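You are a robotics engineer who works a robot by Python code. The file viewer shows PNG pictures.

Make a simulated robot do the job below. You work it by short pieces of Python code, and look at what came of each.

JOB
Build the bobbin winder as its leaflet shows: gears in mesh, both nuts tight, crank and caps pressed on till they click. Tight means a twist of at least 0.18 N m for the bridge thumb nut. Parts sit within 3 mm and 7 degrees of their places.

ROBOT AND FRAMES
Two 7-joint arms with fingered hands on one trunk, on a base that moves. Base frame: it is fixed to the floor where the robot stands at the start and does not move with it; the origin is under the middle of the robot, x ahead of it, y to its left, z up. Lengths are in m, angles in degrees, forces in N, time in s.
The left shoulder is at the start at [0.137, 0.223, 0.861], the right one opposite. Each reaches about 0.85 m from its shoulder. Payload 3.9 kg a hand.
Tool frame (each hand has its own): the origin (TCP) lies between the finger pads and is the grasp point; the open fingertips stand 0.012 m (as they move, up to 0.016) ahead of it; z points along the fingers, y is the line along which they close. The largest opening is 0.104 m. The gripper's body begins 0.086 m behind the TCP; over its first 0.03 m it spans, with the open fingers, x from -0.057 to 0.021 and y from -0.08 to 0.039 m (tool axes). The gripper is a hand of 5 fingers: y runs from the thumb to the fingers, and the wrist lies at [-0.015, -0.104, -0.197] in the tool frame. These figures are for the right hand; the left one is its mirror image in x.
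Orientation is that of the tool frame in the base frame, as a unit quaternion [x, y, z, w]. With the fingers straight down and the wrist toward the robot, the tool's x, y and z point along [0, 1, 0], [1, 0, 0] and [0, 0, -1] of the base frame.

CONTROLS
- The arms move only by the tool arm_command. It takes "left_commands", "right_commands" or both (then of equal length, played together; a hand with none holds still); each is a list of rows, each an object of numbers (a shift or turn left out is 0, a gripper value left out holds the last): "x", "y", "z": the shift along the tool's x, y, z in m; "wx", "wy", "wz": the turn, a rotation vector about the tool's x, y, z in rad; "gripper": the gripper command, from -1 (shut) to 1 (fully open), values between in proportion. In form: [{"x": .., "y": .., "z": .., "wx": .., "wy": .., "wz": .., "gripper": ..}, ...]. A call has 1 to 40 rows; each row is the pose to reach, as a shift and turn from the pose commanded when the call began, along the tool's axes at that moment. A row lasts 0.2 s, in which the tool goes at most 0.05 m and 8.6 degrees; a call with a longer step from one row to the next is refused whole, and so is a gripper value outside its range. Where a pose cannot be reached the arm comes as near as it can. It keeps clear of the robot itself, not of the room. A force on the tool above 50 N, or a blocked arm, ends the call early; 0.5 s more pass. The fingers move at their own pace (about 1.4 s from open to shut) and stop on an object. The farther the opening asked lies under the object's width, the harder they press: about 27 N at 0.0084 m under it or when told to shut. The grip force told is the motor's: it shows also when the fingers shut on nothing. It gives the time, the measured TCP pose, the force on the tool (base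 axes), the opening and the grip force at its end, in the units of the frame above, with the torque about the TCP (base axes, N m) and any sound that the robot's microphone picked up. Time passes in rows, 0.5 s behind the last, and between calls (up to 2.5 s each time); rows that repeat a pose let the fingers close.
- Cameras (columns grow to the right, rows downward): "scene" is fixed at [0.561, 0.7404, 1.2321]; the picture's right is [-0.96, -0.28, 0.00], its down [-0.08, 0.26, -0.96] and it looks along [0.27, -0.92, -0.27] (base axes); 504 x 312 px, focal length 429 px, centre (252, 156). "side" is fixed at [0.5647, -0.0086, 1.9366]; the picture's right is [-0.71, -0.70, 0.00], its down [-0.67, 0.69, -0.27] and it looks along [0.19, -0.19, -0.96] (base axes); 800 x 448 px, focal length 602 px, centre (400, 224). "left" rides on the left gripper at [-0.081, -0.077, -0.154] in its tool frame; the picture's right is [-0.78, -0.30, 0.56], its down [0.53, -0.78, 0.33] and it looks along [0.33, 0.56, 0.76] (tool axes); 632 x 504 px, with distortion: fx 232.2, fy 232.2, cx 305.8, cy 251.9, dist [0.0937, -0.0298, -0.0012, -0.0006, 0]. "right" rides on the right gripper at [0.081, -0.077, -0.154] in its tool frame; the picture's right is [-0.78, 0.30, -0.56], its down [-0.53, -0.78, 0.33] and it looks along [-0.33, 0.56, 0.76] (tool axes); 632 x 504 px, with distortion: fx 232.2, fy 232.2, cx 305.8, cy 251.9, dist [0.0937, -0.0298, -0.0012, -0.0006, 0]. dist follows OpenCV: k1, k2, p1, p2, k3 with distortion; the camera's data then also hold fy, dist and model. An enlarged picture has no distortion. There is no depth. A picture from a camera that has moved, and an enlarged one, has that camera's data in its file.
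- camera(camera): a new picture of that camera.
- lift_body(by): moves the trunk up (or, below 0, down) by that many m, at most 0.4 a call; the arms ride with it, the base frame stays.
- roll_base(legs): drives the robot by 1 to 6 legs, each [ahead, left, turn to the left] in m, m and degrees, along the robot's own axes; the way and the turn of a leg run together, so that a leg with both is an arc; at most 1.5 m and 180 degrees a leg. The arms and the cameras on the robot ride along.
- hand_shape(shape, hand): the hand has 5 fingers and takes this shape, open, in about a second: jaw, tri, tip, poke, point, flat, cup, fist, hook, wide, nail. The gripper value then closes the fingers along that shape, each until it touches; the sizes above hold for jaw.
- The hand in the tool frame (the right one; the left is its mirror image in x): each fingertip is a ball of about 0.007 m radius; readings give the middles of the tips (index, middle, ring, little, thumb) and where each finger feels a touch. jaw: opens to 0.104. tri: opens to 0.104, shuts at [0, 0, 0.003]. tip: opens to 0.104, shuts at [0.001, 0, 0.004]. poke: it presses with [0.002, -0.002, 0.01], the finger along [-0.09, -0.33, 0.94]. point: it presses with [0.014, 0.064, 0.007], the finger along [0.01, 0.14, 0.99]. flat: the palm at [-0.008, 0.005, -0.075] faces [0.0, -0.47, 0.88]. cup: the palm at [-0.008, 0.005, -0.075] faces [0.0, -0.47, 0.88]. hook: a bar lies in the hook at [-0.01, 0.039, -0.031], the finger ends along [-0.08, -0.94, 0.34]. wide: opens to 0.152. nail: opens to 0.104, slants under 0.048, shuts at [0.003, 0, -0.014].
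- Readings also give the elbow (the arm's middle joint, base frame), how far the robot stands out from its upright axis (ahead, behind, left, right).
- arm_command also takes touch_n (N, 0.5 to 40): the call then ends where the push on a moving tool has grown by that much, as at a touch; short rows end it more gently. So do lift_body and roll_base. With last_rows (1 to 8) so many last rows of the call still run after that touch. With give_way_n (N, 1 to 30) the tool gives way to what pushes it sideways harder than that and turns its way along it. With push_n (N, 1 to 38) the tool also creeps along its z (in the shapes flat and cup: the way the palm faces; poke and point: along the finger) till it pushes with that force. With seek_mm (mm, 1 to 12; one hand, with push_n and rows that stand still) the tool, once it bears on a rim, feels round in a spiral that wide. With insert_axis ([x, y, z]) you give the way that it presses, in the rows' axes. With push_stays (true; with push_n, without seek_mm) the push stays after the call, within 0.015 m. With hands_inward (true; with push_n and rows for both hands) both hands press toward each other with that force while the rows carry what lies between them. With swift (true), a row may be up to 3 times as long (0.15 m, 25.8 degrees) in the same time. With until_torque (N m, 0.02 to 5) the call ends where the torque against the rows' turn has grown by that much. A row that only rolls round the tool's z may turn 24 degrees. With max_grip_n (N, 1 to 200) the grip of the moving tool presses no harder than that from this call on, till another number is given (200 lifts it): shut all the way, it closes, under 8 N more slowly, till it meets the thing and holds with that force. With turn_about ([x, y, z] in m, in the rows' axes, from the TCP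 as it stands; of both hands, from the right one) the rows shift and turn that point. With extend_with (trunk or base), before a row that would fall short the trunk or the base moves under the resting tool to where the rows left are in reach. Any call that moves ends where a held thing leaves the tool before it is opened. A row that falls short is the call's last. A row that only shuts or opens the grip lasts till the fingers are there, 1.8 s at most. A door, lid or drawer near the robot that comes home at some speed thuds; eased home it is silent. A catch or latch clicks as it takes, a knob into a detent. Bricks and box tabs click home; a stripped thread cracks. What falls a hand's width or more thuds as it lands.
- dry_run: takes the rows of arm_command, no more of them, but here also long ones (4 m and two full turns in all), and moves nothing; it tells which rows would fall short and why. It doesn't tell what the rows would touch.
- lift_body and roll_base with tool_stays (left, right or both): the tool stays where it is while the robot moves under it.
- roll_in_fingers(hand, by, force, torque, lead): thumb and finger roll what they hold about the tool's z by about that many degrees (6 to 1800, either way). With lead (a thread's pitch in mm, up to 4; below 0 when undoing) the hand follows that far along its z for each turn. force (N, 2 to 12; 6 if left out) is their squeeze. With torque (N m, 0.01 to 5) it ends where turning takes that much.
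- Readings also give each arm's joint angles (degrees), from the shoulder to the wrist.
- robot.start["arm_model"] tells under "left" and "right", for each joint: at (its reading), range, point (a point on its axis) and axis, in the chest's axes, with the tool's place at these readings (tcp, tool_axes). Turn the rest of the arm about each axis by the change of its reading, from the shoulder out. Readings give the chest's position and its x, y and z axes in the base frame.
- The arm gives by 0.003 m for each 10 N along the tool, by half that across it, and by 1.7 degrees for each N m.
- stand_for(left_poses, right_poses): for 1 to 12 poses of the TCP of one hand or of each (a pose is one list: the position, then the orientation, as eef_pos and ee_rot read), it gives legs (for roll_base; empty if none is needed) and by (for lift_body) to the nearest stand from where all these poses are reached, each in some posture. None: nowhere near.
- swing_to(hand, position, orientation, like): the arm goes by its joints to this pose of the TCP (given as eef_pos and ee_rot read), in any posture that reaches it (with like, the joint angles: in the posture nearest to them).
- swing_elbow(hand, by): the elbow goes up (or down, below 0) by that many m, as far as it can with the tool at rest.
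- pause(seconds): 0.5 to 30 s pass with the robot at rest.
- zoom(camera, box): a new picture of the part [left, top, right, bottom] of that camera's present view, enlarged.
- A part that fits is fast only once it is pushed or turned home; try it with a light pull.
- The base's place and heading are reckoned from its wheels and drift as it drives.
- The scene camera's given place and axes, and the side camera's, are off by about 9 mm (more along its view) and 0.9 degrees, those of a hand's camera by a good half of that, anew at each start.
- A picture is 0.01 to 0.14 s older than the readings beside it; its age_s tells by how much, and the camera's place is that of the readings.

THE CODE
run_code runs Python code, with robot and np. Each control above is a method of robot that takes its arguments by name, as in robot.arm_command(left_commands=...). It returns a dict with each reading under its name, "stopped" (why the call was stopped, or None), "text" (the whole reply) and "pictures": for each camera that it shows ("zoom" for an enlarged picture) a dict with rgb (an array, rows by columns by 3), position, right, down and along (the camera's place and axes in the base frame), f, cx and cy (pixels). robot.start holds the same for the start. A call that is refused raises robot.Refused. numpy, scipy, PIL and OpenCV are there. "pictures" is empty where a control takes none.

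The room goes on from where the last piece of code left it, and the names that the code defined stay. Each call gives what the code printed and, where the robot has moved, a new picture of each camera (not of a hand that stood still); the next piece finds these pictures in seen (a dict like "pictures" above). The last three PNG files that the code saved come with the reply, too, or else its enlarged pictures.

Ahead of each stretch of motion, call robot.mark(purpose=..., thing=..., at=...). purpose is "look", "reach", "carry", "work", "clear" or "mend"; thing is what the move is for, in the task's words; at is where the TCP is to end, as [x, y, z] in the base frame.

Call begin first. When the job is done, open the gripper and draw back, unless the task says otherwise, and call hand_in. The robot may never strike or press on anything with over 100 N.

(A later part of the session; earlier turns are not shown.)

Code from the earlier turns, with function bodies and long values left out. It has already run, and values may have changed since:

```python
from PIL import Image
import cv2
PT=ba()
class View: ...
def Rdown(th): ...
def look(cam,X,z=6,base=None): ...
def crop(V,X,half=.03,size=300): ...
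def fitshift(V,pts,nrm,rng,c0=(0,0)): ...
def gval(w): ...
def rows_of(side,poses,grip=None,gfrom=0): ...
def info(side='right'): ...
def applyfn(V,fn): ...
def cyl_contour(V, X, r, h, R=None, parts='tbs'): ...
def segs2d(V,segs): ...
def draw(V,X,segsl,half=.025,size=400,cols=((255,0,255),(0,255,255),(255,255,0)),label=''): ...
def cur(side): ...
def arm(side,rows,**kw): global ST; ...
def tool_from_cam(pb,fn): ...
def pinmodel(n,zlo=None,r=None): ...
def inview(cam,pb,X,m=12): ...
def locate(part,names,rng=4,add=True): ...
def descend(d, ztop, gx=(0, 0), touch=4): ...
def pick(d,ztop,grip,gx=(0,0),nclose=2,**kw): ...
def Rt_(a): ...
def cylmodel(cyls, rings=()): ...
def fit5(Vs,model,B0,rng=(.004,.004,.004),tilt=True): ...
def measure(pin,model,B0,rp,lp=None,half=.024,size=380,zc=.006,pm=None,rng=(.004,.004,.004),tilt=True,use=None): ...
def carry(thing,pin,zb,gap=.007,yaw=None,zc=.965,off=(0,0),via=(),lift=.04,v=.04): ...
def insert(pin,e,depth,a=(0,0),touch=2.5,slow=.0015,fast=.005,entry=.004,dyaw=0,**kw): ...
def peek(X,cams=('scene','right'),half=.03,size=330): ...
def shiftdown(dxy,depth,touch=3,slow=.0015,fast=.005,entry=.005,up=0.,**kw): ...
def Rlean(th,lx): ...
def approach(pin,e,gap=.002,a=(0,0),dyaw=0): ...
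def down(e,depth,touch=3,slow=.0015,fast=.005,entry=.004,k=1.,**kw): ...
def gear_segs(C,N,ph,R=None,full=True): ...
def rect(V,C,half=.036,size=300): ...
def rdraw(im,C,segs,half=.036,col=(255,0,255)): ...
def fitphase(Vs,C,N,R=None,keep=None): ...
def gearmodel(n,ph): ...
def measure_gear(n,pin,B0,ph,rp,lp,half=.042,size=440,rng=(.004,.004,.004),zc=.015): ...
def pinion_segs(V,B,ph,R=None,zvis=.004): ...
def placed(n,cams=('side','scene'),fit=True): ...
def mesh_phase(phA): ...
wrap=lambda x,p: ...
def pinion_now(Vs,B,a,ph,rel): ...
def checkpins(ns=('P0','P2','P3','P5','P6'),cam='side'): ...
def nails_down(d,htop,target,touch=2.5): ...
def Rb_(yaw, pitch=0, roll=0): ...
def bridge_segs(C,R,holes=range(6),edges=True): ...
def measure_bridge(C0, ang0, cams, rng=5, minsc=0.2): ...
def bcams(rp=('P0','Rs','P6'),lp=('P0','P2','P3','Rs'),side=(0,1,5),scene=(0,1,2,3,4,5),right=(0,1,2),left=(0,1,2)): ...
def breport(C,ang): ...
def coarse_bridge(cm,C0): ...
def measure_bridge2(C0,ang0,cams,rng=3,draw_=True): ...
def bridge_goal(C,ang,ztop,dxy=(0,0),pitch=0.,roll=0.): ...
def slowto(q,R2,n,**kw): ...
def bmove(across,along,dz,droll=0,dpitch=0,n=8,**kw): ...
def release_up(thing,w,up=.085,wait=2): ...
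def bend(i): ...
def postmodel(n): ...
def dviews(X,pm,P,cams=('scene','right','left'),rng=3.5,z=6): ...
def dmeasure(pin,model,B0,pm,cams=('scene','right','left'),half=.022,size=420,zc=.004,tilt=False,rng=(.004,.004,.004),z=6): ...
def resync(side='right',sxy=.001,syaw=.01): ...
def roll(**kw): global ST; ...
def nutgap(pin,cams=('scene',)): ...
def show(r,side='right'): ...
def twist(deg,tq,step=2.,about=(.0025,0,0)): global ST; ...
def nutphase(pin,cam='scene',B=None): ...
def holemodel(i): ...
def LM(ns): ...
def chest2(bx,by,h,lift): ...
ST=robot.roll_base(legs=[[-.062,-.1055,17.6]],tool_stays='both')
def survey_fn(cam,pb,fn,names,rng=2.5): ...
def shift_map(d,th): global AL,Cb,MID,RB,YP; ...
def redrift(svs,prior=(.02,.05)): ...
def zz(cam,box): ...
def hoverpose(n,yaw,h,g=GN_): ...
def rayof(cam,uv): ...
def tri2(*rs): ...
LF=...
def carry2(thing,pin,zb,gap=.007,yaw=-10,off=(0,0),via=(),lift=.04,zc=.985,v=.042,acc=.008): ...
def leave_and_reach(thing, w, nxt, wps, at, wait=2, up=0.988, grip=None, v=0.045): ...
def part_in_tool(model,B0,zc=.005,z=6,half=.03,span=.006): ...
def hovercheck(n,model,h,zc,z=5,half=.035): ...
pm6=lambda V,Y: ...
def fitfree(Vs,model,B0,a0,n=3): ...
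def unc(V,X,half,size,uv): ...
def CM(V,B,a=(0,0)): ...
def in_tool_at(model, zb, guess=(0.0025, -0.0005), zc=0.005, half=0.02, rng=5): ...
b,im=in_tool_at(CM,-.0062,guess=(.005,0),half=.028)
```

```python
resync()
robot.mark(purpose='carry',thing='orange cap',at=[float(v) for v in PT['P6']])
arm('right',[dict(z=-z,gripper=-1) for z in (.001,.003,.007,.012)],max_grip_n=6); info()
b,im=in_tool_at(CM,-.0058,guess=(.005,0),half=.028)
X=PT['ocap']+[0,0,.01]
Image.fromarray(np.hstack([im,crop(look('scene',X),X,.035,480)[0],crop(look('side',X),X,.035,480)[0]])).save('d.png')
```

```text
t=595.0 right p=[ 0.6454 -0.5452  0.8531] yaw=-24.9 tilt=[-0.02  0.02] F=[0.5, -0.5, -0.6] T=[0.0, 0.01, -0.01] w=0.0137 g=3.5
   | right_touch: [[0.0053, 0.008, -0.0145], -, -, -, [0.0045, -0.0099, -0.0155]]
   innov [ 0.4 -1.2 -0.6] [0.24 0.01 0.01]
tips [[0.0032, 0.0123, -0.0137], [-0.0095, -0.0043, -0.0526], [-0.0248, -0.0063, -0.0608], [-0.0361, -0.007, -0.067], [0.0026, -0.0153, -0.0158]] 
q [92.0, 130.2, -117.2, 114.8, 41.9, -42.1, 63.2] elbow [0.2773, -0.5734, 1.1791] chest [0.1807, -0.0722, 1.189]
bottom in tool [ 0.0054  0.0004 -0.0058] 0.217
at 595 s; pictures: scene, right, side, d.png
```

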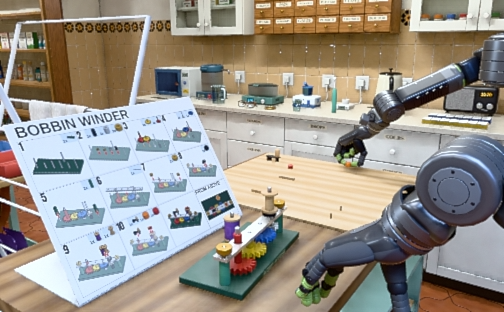

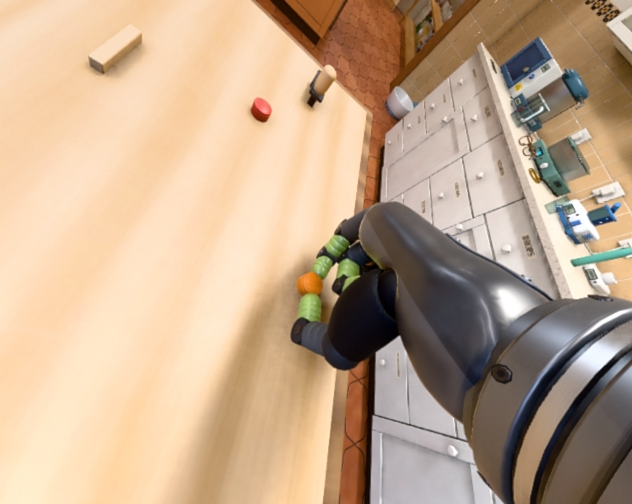

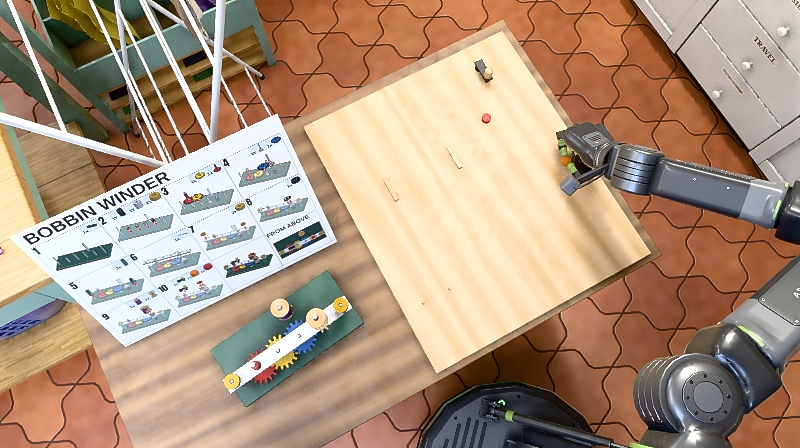

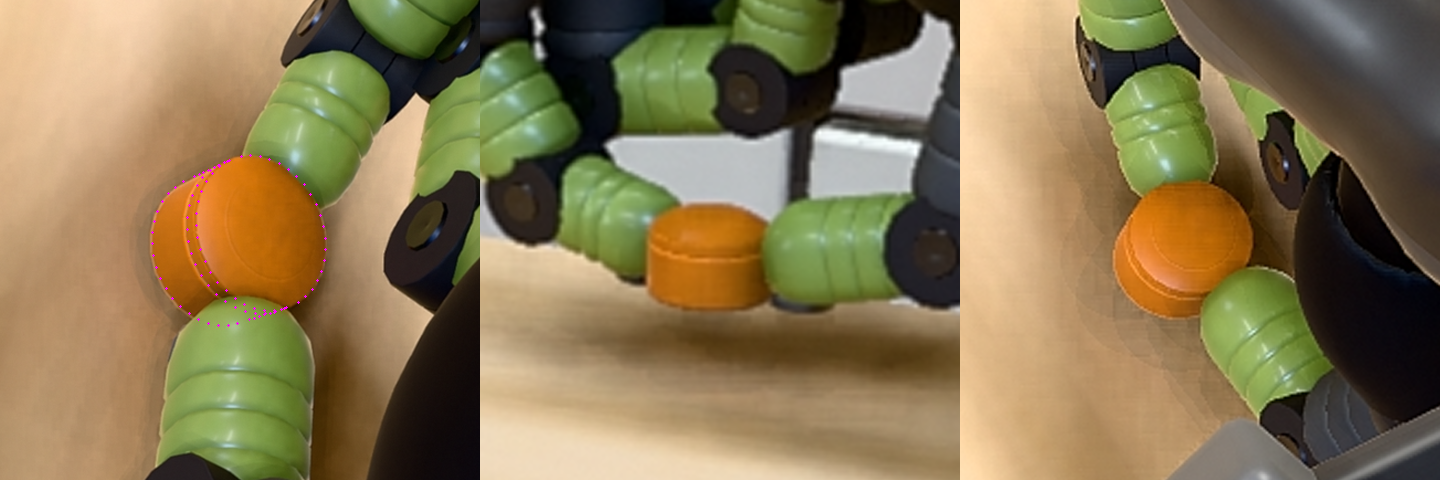

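```python
B0=carry2('orange cap','P6',-.0058,yaw=-18,off=(.0054,.0004),via=[([.775,-.16,.988],Rdown(-20))],lift=.035,zc=.988,acc=.009)
if not ST['stopped']:
    e,a,Vs=measure('P6',CM,B0,LM(['P0','P2','P3']),LM(['P0','P2','P3']),zc=.008,half=.024,size=480,rng=(.006,.006,.004),pm=pinmodel('P6',.9085))
```

```text
t=600.3 right p=[0.8151 0.0271 0.9176] yaw=-18.2 tilt=[-0.01 -0.01] F=[-0.4, -0.2, -0.3] T=[0.03, 0.01, -0.02] w=0.0121 g=2.9
   | right_touch: [[0.0054, 0.0074, -0.0148], -, -, -, [0.0054, -0.0088, -0.0147]]
   innov [ 2.8 -0.8 -1.1] [0.09 0.07 0.02]
q [89.9, 32.4, -100.4, 86.0, 52.8, -87.0, 105.5] elbow [0.6501, -0.2477, 1.1773] tips [0.0032, 0.0123, -0.0137] [0.0034, -0.0157, -0.0153]
right pnp [-0.22  0.9  -0.59 -0.17  0.01  0.07] {'P0': 0.1, 'P2': 0.1, 'P3': 0.2}
left pnp [-0.03 -1.17  0.19  0.12  0.   -0.04] {'P0': 0.4, 'P2': 1.5, 'P3': 1.0}
bottom rel pin mm [0.64 0.15 6.36] lean deg [-1.2  0.2] score 0.219
tool by cam - cmd [-0.3  0.9 -0.2] bottom in tool [ 0.0066  0.0007 -0.0059]
at 600 s; pictures: scene, right, side, d.png
```

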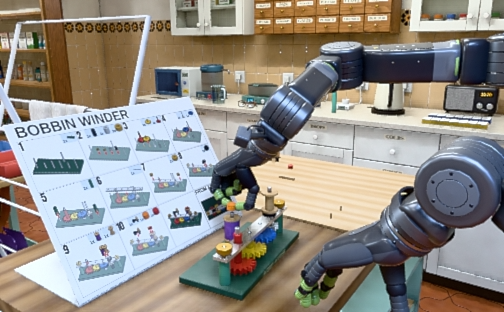

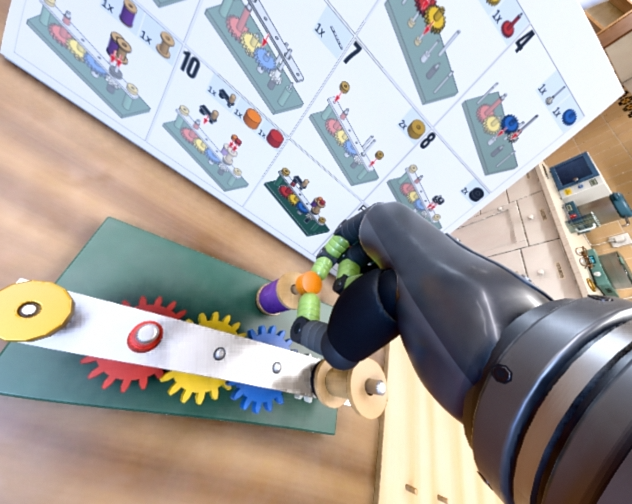

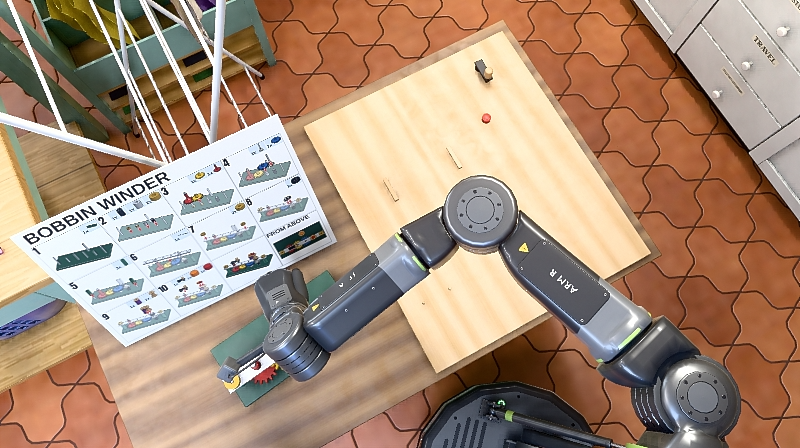

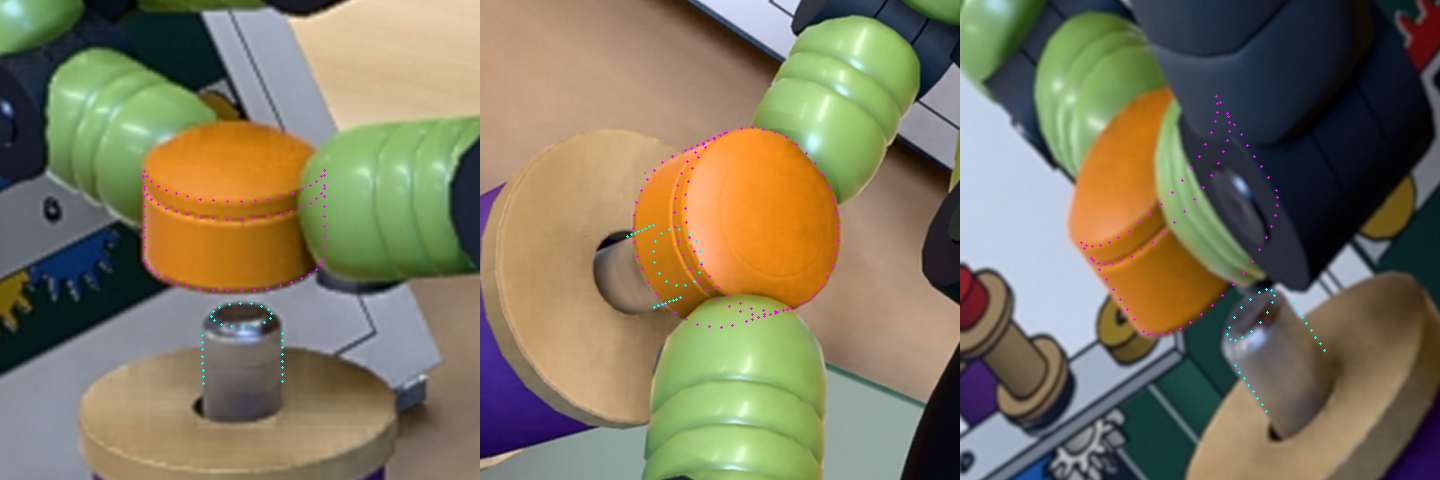

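```python
B0=approach('P6',e*[.3,.3,1],gap=.002)
e,a,Vs=measure('P6',CM,B0,LM(['P0','P2','P3']),LM(['P0','P2','P3']),zc=.004,half=.024,size=480,pm=pinmodel('P6',.9085))
pms=lambda V,Y: cyl_contour(V,Y-[0,0,.004],.004,.005,parts='s')
e3,a3,Vs=dmeasure('P6',CM,PT['P6']+e,pms,cams=('scene','left'),half=.02,size=560,zc=.003,tilt=True,rng=(.002,.002,.002))
```

```text
t=601.1 right p=[0.8146 0.0272 0.9135] yaw=-18.1 tilt=[-0.02 -0.  ] F=[0.5, 0.0, 0.5] T=[0.0, 0.01, -0.02] w=0.0121 g=3.1
   | right_touch: [[0.0055, 0.0071, -0.0145], -, -, -, [0.0058, -0.0087, -0.0148]]
   innov [-0.4  0.2  0.6] [0.11 0.05 0.2 ]
right pnp [ 0.23  0.22 -1.04 -0.13  0.    0.05] {'P0': 0.4, 'P2': 1.4, 'P3': 0.5}
left pnp [-0.01 -1.33  0.36  0.12  0.01 -0.04] {'P0': 0.6, 'P2': 1.5, 'P3': 1.0}
bottom rel pin mm [-0.7   0.48  3.8 ] lean deg [-1.  0.] score 0.219
tool by cam - cmd [-1.1  1.2  1.3] bottom in tool [ 0.0066  0.0006 -0.0059]
scene shift [0.03 0.72] 0.2; left shift [-3.36 -2.31] 0.28; 
bottom rel pin mm [-0.56  0.55  4.33] lean deg [-1.2 -0.7] score 0.186
at 601 s; pictures: scene, side, d.png
```

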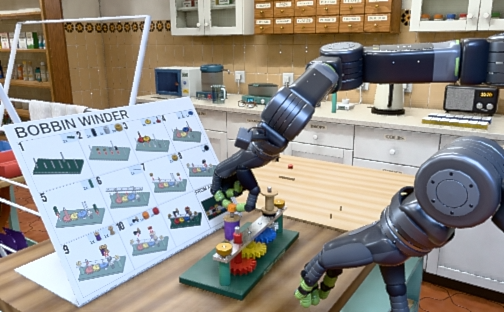

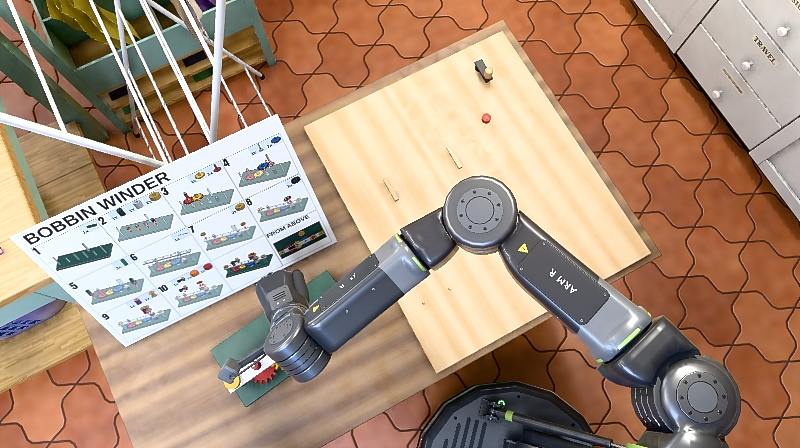

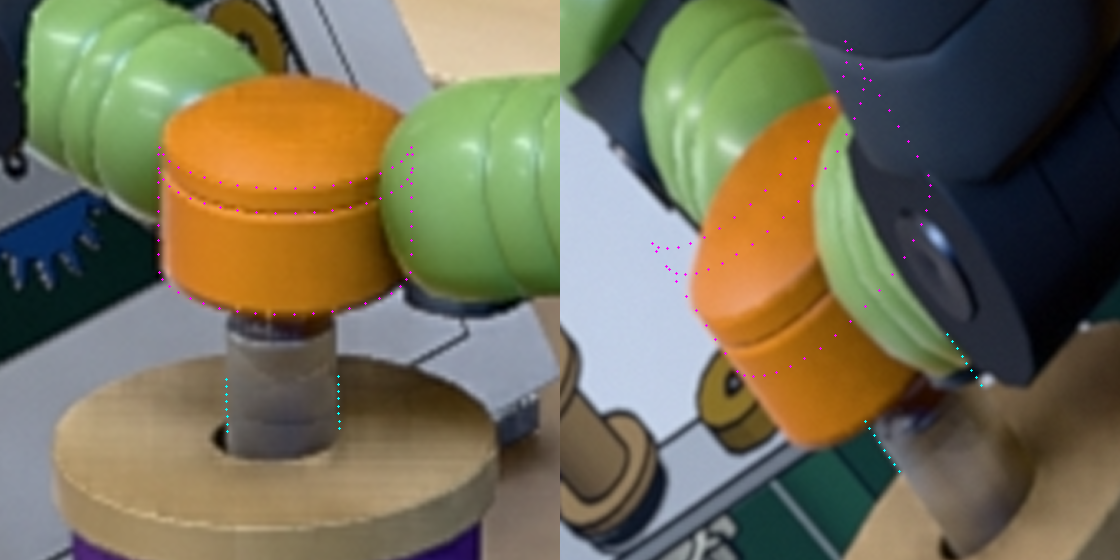

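```python
p,R=cur('right'); zs=[.0012,.0024,.0034,.0044,.0054,.0064,.0076,.009,.0104,.0118,.0132]
arm('right',rows_of('right',[(p+[.0004,-.0002,-z],R) for z in zs]),touch_n=2); dz=p[2]-cur('right')[0][2]-e[2]; print('depth',dz)
e2,a2,Vs=measure('P6',CM,PT['P6']-[0,0,dz],LM(['P0','P2','P3']),LM(['P0','P2','P3']),zc=.002,half=.024,size=480,pm=pinmodel('P6',.9085))
```

```text
t=603.3 right p=[0.8145 0.027  0.9069] yaw=-18.1 tilt=[-0.02  0.01] F=[2.9, -1.4, -0.1] T=[0.03, 0.0, -0.03] w=0.0124 g=3.5
   | right_touch: [[0.0053, 0.0069, -0.0136], -, -, -, [0.0043, -0.0087, -0.0157]]
   | stopped in row 8 (right hand): the force on the tool changed by as much as was asked
   innov [-1.6  0.   0.1] [0.19 0.12 0.17]
depth 0.0027880714816065355
right pnp [ 0.18  1.02 -1.74 -0.13  0.03  0.02] {'P0': 0.2, 'P2': 0.9, 'P3': 0.7}
left pnp [-0.05 -1.   -0.1   0.12 -0.04  0.05] {'P0': 0.3, 'P2': 0.5, 'P3': 0.4}
bottom rel pin mm [-0.03 -0.32 -2.65] lean deg [-3.4  1.7] score 0.214
tool by cam - cmd [-0.6  1.   1.3] bottom in tool [ 0.0062  0.001  -0.0061]
at 603 s; pictures: scene, right, side, d.png
```

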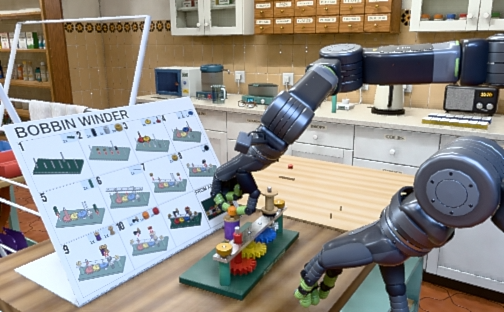

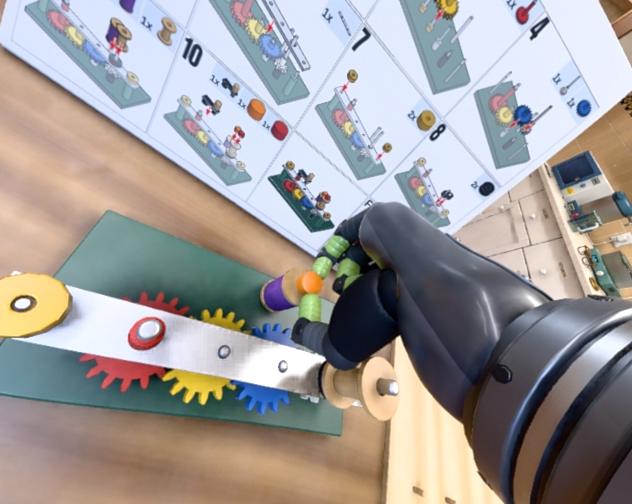

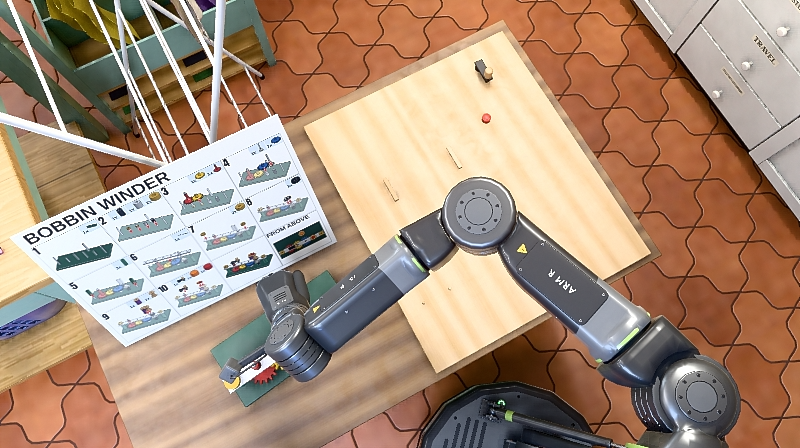

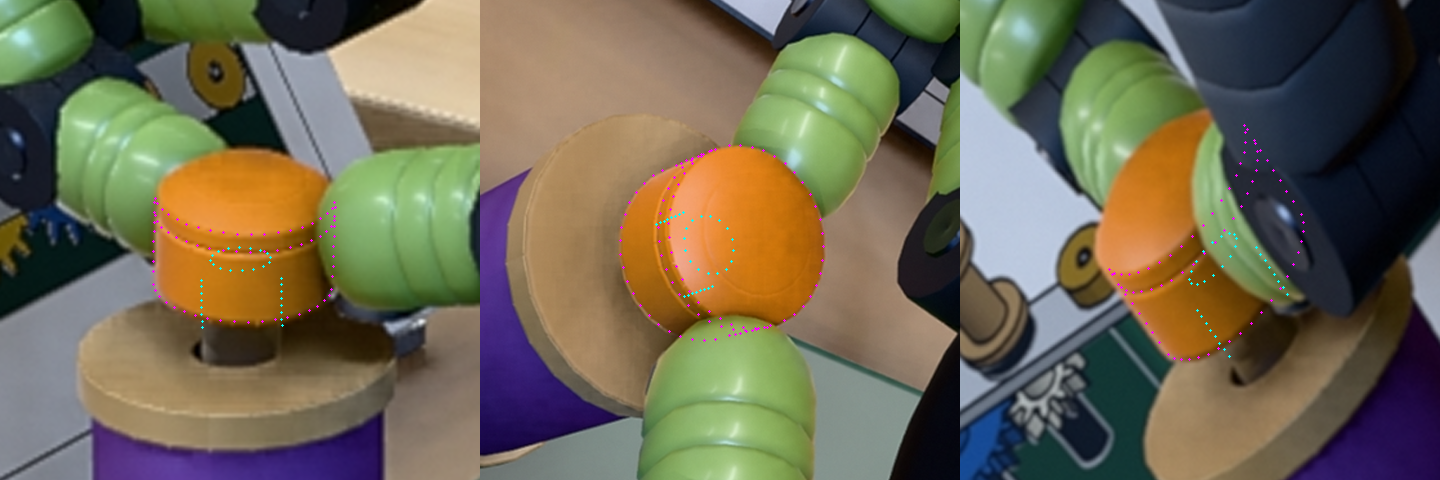

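```python
p,R=cur('right'); robot.mark(purpose='work',thing='orange cap',at=[float(p[0]),float(p[1]),float(p[2]-.007)])
zs=[.0003,.0012,.0022,.0032,.0042,.0052,.0062,.0072]
arm('right',rows_of('right',[(p+[.0008,-.0003,-z],R) for z in zs]),touch_n=4.5); dz2=p[2]-cur('right')[0][2]; print('went',dz2)
e2,a2,Vs=measure('P6',CM,PT['P6']+e2-[0,0,dz2*.8],LM(['P0','P2','P3']),LM(['P0','P2','P3']),zc=.0,half=.024,size=480,pm=pinmodel('P6',.9085))
```

```text
t=605.4 right p=[0.8152 0.0266 0.9003] yaw=-18.1 tilt=[-0.02  0.02] F=[0.9, -2.4, 2.3] T=[0.03, 0.0, 0.02] w=0.0111 g=6.0
   | right_touch: [[0.0054, 0.007, -0.0136], -, -, -, [0.0058, -0.0091, -0.016]]
   innov [-0.8 -1.   1.2] [ 0.31 -0.08  0.03]
went 0.006600621226184433
right pnp [-0.11 -0.92  0.23  0.    0.07 -0.01] {'P0': 0.4, 'P2': 4.3, 'P3': 1.1}
left pnp [-0.07 -1.18  0.01  0.1  -0.06  0.1 ] {'P0': 0.3, 'P2': 0.6, 'P3': 0.4}
bottom rel pin mm [ 0.15  0.12 -5.81] lean deg [ 0.8 -0.3] score 0.224
tool by cam - cmd [-0.4  1.2  2. ] bottom in tool [ 0.0067  0.0002 -0.0088]
at 605 s; pictures: scene, right, side, d.png
```

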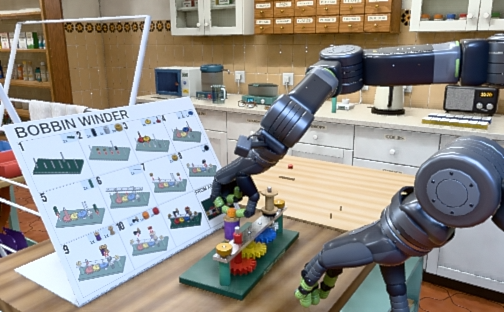

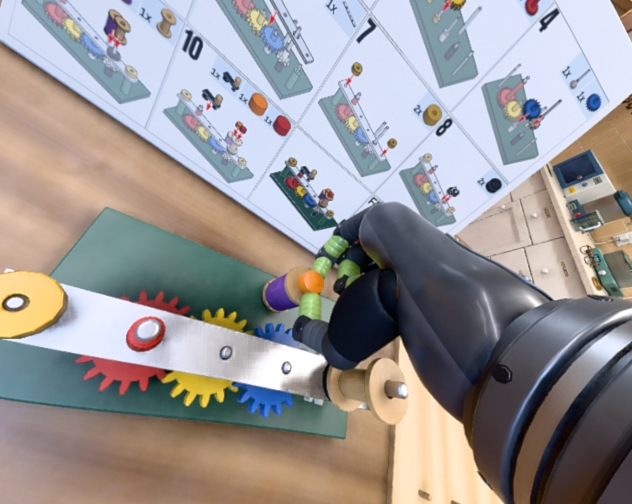

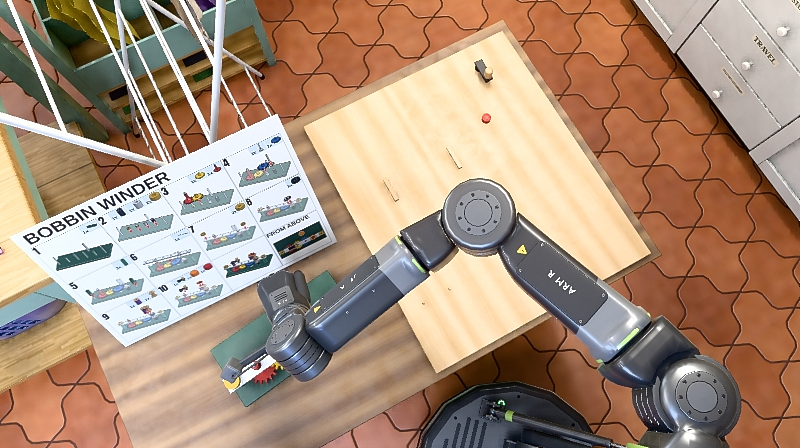

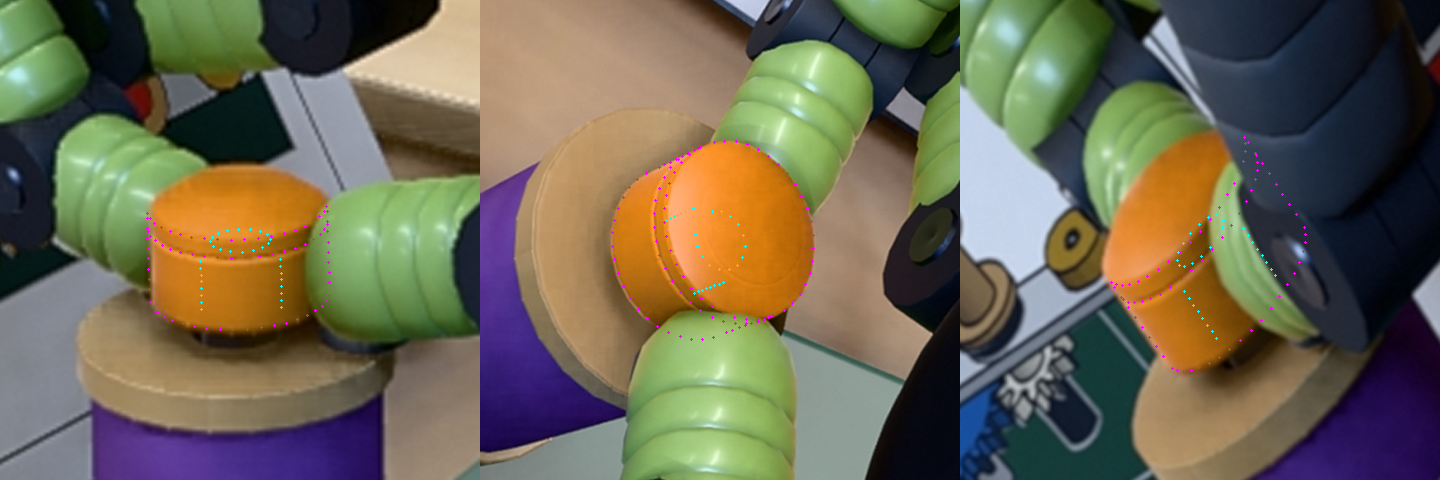

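```python
g=gval(.024)
arm('right',[dict(gripper=g),dict(x=.0015,z=-.003,gripper=g),dict(x=.003,z=-.0048,gripper=g)]); info()
e2,a2,Vs=measure('P6',CM,PT['P6']+e2,LM(['P0','P2','P3']),LM(['P0','P2','P3']),zc=.0,half=.024,size=480,pm=pinmodel('P6',.9085))
```

```text
t=607.4 right p=[0.8157 0.0296 0.905 ] yaw=-18.1 tilt=[-0.02  0.03] F=[0.2, -0.4, -0.6] T=[-0.01, -0.02, -0.02] w=0.0247 g=0.0
   | heard: snap
   innov [-1.8  0.6 -0.3] [ 0.14 -0.05  0.11]
tips [[0.0022, 0.0197, -0.0138], [-0.0086, -0.0034, -0.0481], [-0.0255, -0.0071, -0.0557], [-0.0359, -0.0094, -0.0618], [0.002, -0.0196, -0.0159]] 
q [88.4, 31.6, -100.2, 84.8, 51.8, -86.3, 105.7] elbow [0.6506, -0.2425, 1.1668] chest [0.1827, -0.0699, 1.1884]
right pnp [ 0.55  0.55 -0.77 -0.11  0.04 -0.04] {'P0': 0.4, 'P2': 2.3, 'P3': 0.8}
left pnp [-0.01 -1.    0.03  0.13 -0.01  0.04] {'P0': 0.4, 'P2': 0.7, 'P3': 0.3}
bottom rel pin mm [-0.04 -0.12 -5.79] lean deg [ 0.3 -0.7] score 0.231
tool by cam - cmd [-0.2  1.8  0.9] bottom in tool [ 0.0027  0.0005 -0.0052]
at 607 s; pictures: scene, right, side, d.png
```

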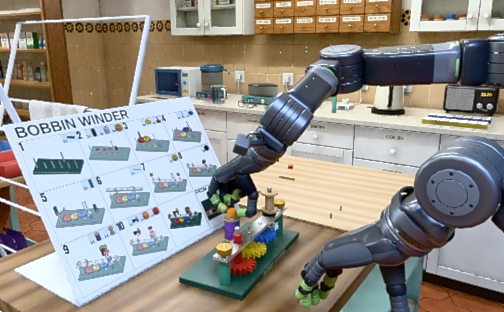

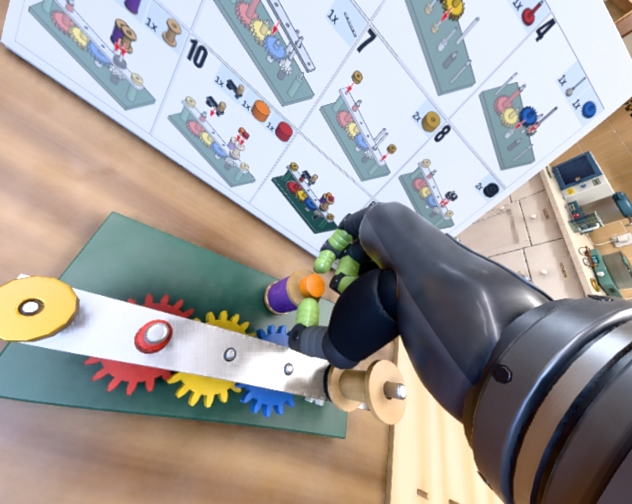

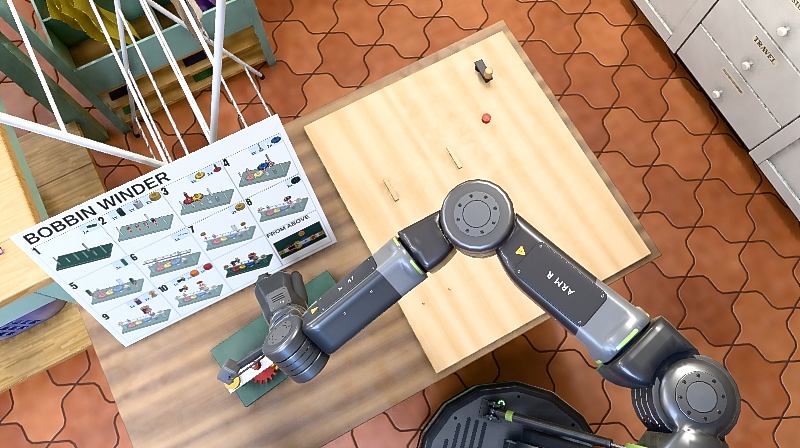

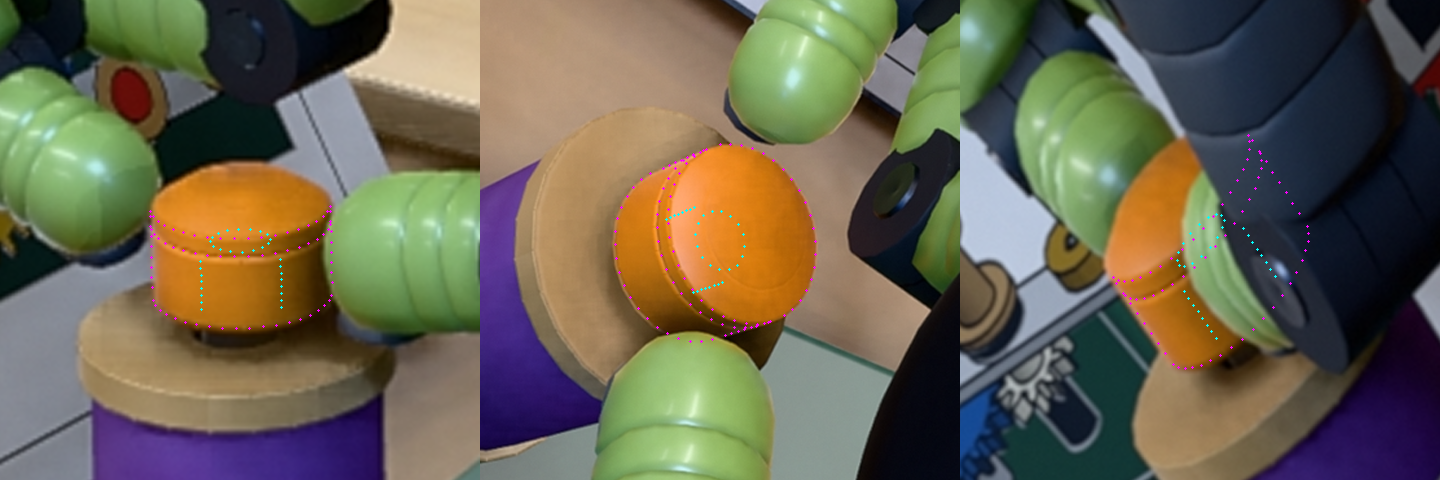

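```python
print(ST['text'][-600:])
O=LF[2]; ex=LF[1]-LF[2]; ex/=np.linalg.norm(ex); ey=(LF[0]-LF[1]+LF[3]-LF[2])/2; ey-=ex*(ey@ex); ey/=np.linalg.norm(ey); nL=np.cross(ex,ey)
def leaf(cam,uv,half,size=700,z=6):
    pb=robot.camera(camera=cam)['pictures'][cam]; H,W=pb['rgb'].shape[:2]; w,h=W/z,H/z
    p=robot.zoom(camera=cam,box=[uv[0]-w/2,uv[1]-h/2,uv[0]+w/2,uv[1]+h/2])['pictures']['zoom']; V=View(cam,p,pb)
    d=V.ray(V.img.shape[1]/2,V.img.shape[0]/2); C=V.o+d*((O-V.o)@nL)/(d@nL)
    g=np.linspace(-half,half,size); P=C+g[None,:,None]*ex-g[:,None,None]*ey; m=V.proj(P.reshape(-1,3)).reshape(size,size,2).astype(np.float32)
    return cv2.remap(V.img,m[...,0],m[...,1],cv2.INTER_CUBIC)
a_=leaf('right',(326,203),.016); b_=leaf('right',(268,113),.022)
Image.fromarray(np.hstack([a_,b_])).save('a.png')
Image.fromarray(np.hstack([leaf('right',(305,178),.02),leaf('right',(240,138),.022)])).save('b.png')
```

```text
fingertips: [[0.0022, 0.0197, -0.0138], [-0.0086, -0.0034, -0.0481], [-0.0255, -0.0071, -0.0557], [-0.0359, -0.0094, -0.0618], [0.002, -0.0196, -0.0159]]
right_joint angles: [88.4, 31.6, -100.2, 84.8, 51.8, -86.3, 105.7]
right_elbow: [0.6506, -0.2425, 1.1668]
right joints allow a turn about the tool's z of: [80.0, -160.0]
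trunk travel left (down, up): [-0.304, 0.088]
robot x, y, heading: [0.201, -0.0625, 28.8]
stands out: [0.632, 0.365, 0.51, 0.45]
chest position: [0.1827, -0.0699, 1.1884]
chest axes: [[0.8757, 0.4819, -0.0313], [-0.4821, 0.8761, -0.0001], [0.0274, 0.0152, 0.9995]]
heard: snap
at 607 s; pictures: a.png, b.png
```

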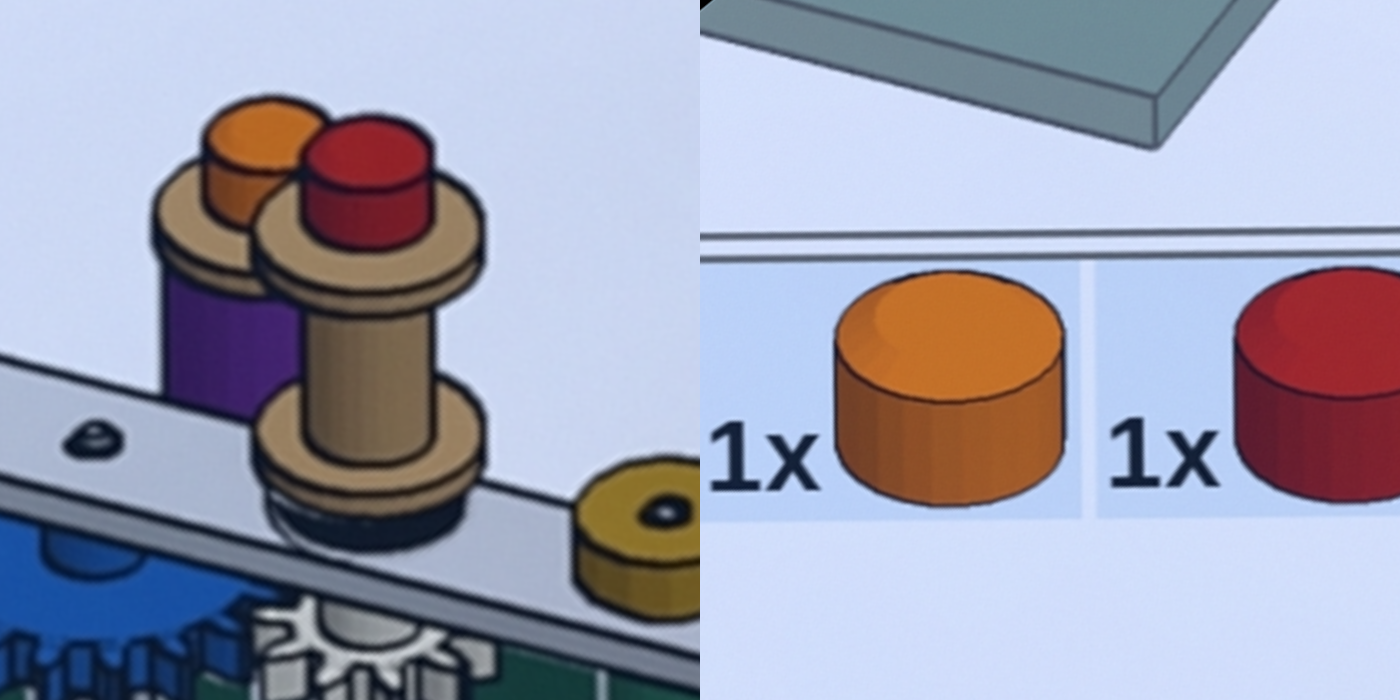

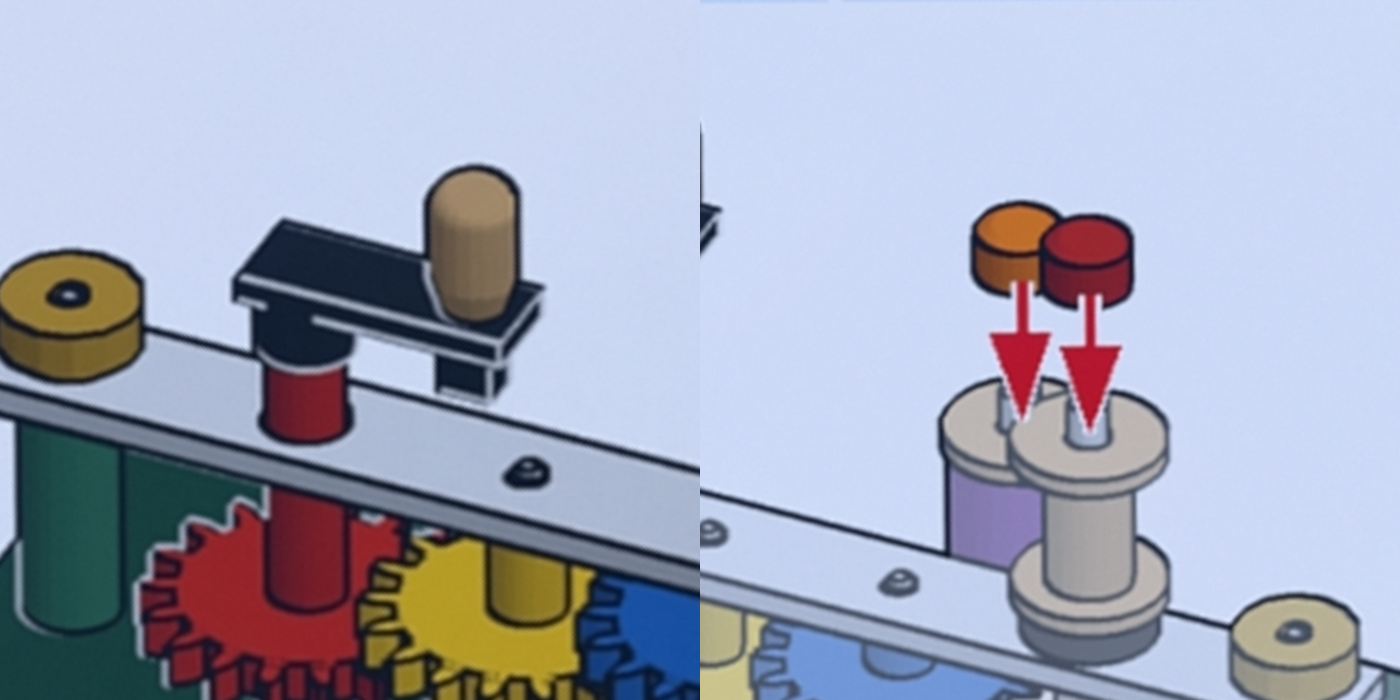

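```python
arm('right',[dict(z=-.0008,gripper=g)]+[dict(z=-.0008,gripper=-1)]*2,max_grip_n=22); print(ST['right_fingertips'])
e2,a2,Vs=measure('P6',CM,PT['P6']+e2,LM(['P0','P2','P3']),LM(['P0','P2','P3']),zc=.0,half=.024,size=480,pm=pinmodel('P6',.9085))
```

```text
t=609.3 right p=[0.8155 0.0296 0.9062] yaw=-18.1 tilt=[-0.01  0.03] F=[-0.6, -2.2, 2.2] T=[0.02, -0.02, -0.04] w=0.0119 g=21.7
   | right_mean force: [-0.04, -1.37, 1.42]
   | right_touch: [[0.0055, 0.0082, -0.0092], -, -, -, [0.0035, -0.0087, -0.0123]]
   innov [-1.5  0.1  1.6] [ 0.04 -0.11 -0.01]
[[0.0049, 0.0129, -0.0131], [-0.0087, -0.003, -0.0554], [-0.0245, -0.0077, -0.0632], [-0.0361, -0.008, -0.068], [0.0023, -0.0138, -0.0152]]
right pnp [-0.26  0.37 -1.33 -0.09 -0.03 -0.01] {'P0': 0.3, 'P2': 0.8, 'P3': 0.5}
left pnp [-0.01 -0.95 -0.06  0.15  0.02 -0.02] {'P0': 0.5, 'P2': 1.5, 'P3': 0.9}
bottom rel pin mm [-0.27  0.01 -5.72] lean deg [ 0.8 -1.1] score 0.191
tool by cam - cmd [-0.4  1.3  1.3] bottom in tool [ 0.0034  0.0005 -0.0037]
at 609 s; pictures: scene, right, side, d.png
```

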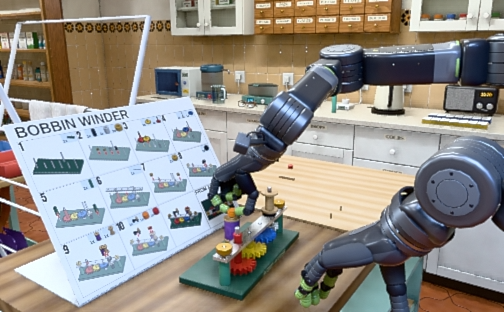

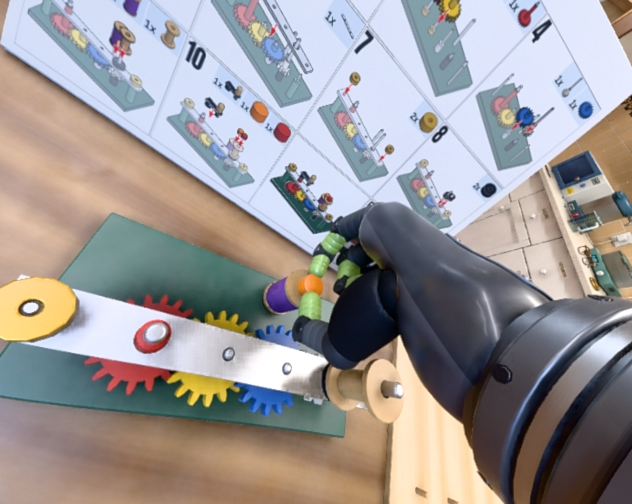

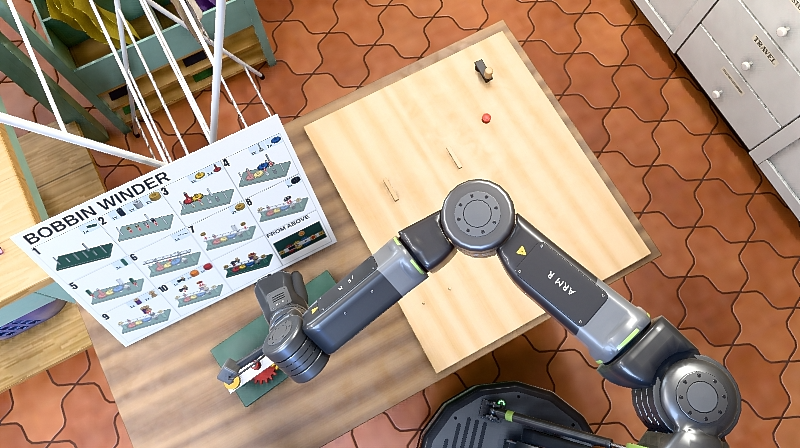

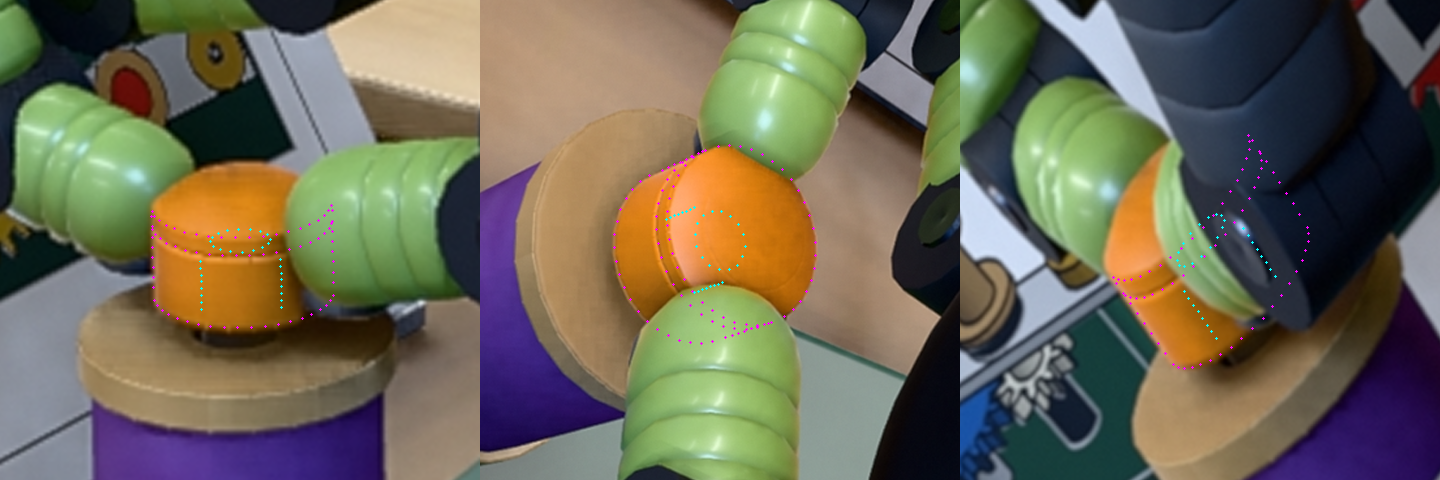

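```python
p0_=cur('right')[0]
arm('right',[dict(x=-.0003)]*7,push_n=15); print('went',p0_[2]-cur('right')[0][2],ST['right_fingertips'])
e2,a2,Vs=measure('P6',CM,PT['P6']+e2-[0,0,.001],LM(['P0','P2','P3']),LM(['P0','P2','P3']),zc=.0,half=.024,size=480,pm=pinmodel('P6',.9085))
```

```text
t=610.9 right p=[0.8154 0.0297 0.9054] yaw=-18.0 tilt=[0.01 0.05] F=[-1.6, -2.7, 14.5] T=[0.06, -0.02, -0.02] w=0.013 g=22.0
   | right_mean force: [-1.0, -3.13, 12.96]
   | right_touch: [[0.0064, 0.007, -0.0101], -, -, -, [0.0008, -0.0091, -0.0121]]
   innov [-0.4  0.8 -0.8] [ 0.4  -0.41  0.07]
went 0.0008000754200422344 [[0.0057, 0.0132, -0.0141], [-0.0089, -0.0022, -0.0592], [-0.0247, -0.005, -0.0649], [-0.037, -0.0056, -0.0715], [0.0009, -0.0146, -0.0155]]
right pnp [ 0.11  1.36 -0.51 -0.17  0.06  0.01] {'P0': 0.1, 'P2': 0.4, 'P3': 0.3}
left pnp [-0.32 -0.07 -0.29  0.06 -0.02 -0.06] {'P0': 0.3, 'P2': 1.6, 'P3': 0.9}
bottom rel pin mm [-0.12 -0.3  -6.03] lean deg [ 0.3 -1.3] score 0.191
tool by cam - cmd [-0.2  2.   0.9] bottom in tool [ 0.0024  0.0008 -0.0046]
at 611 s; pictures: scene, side, d.png
```

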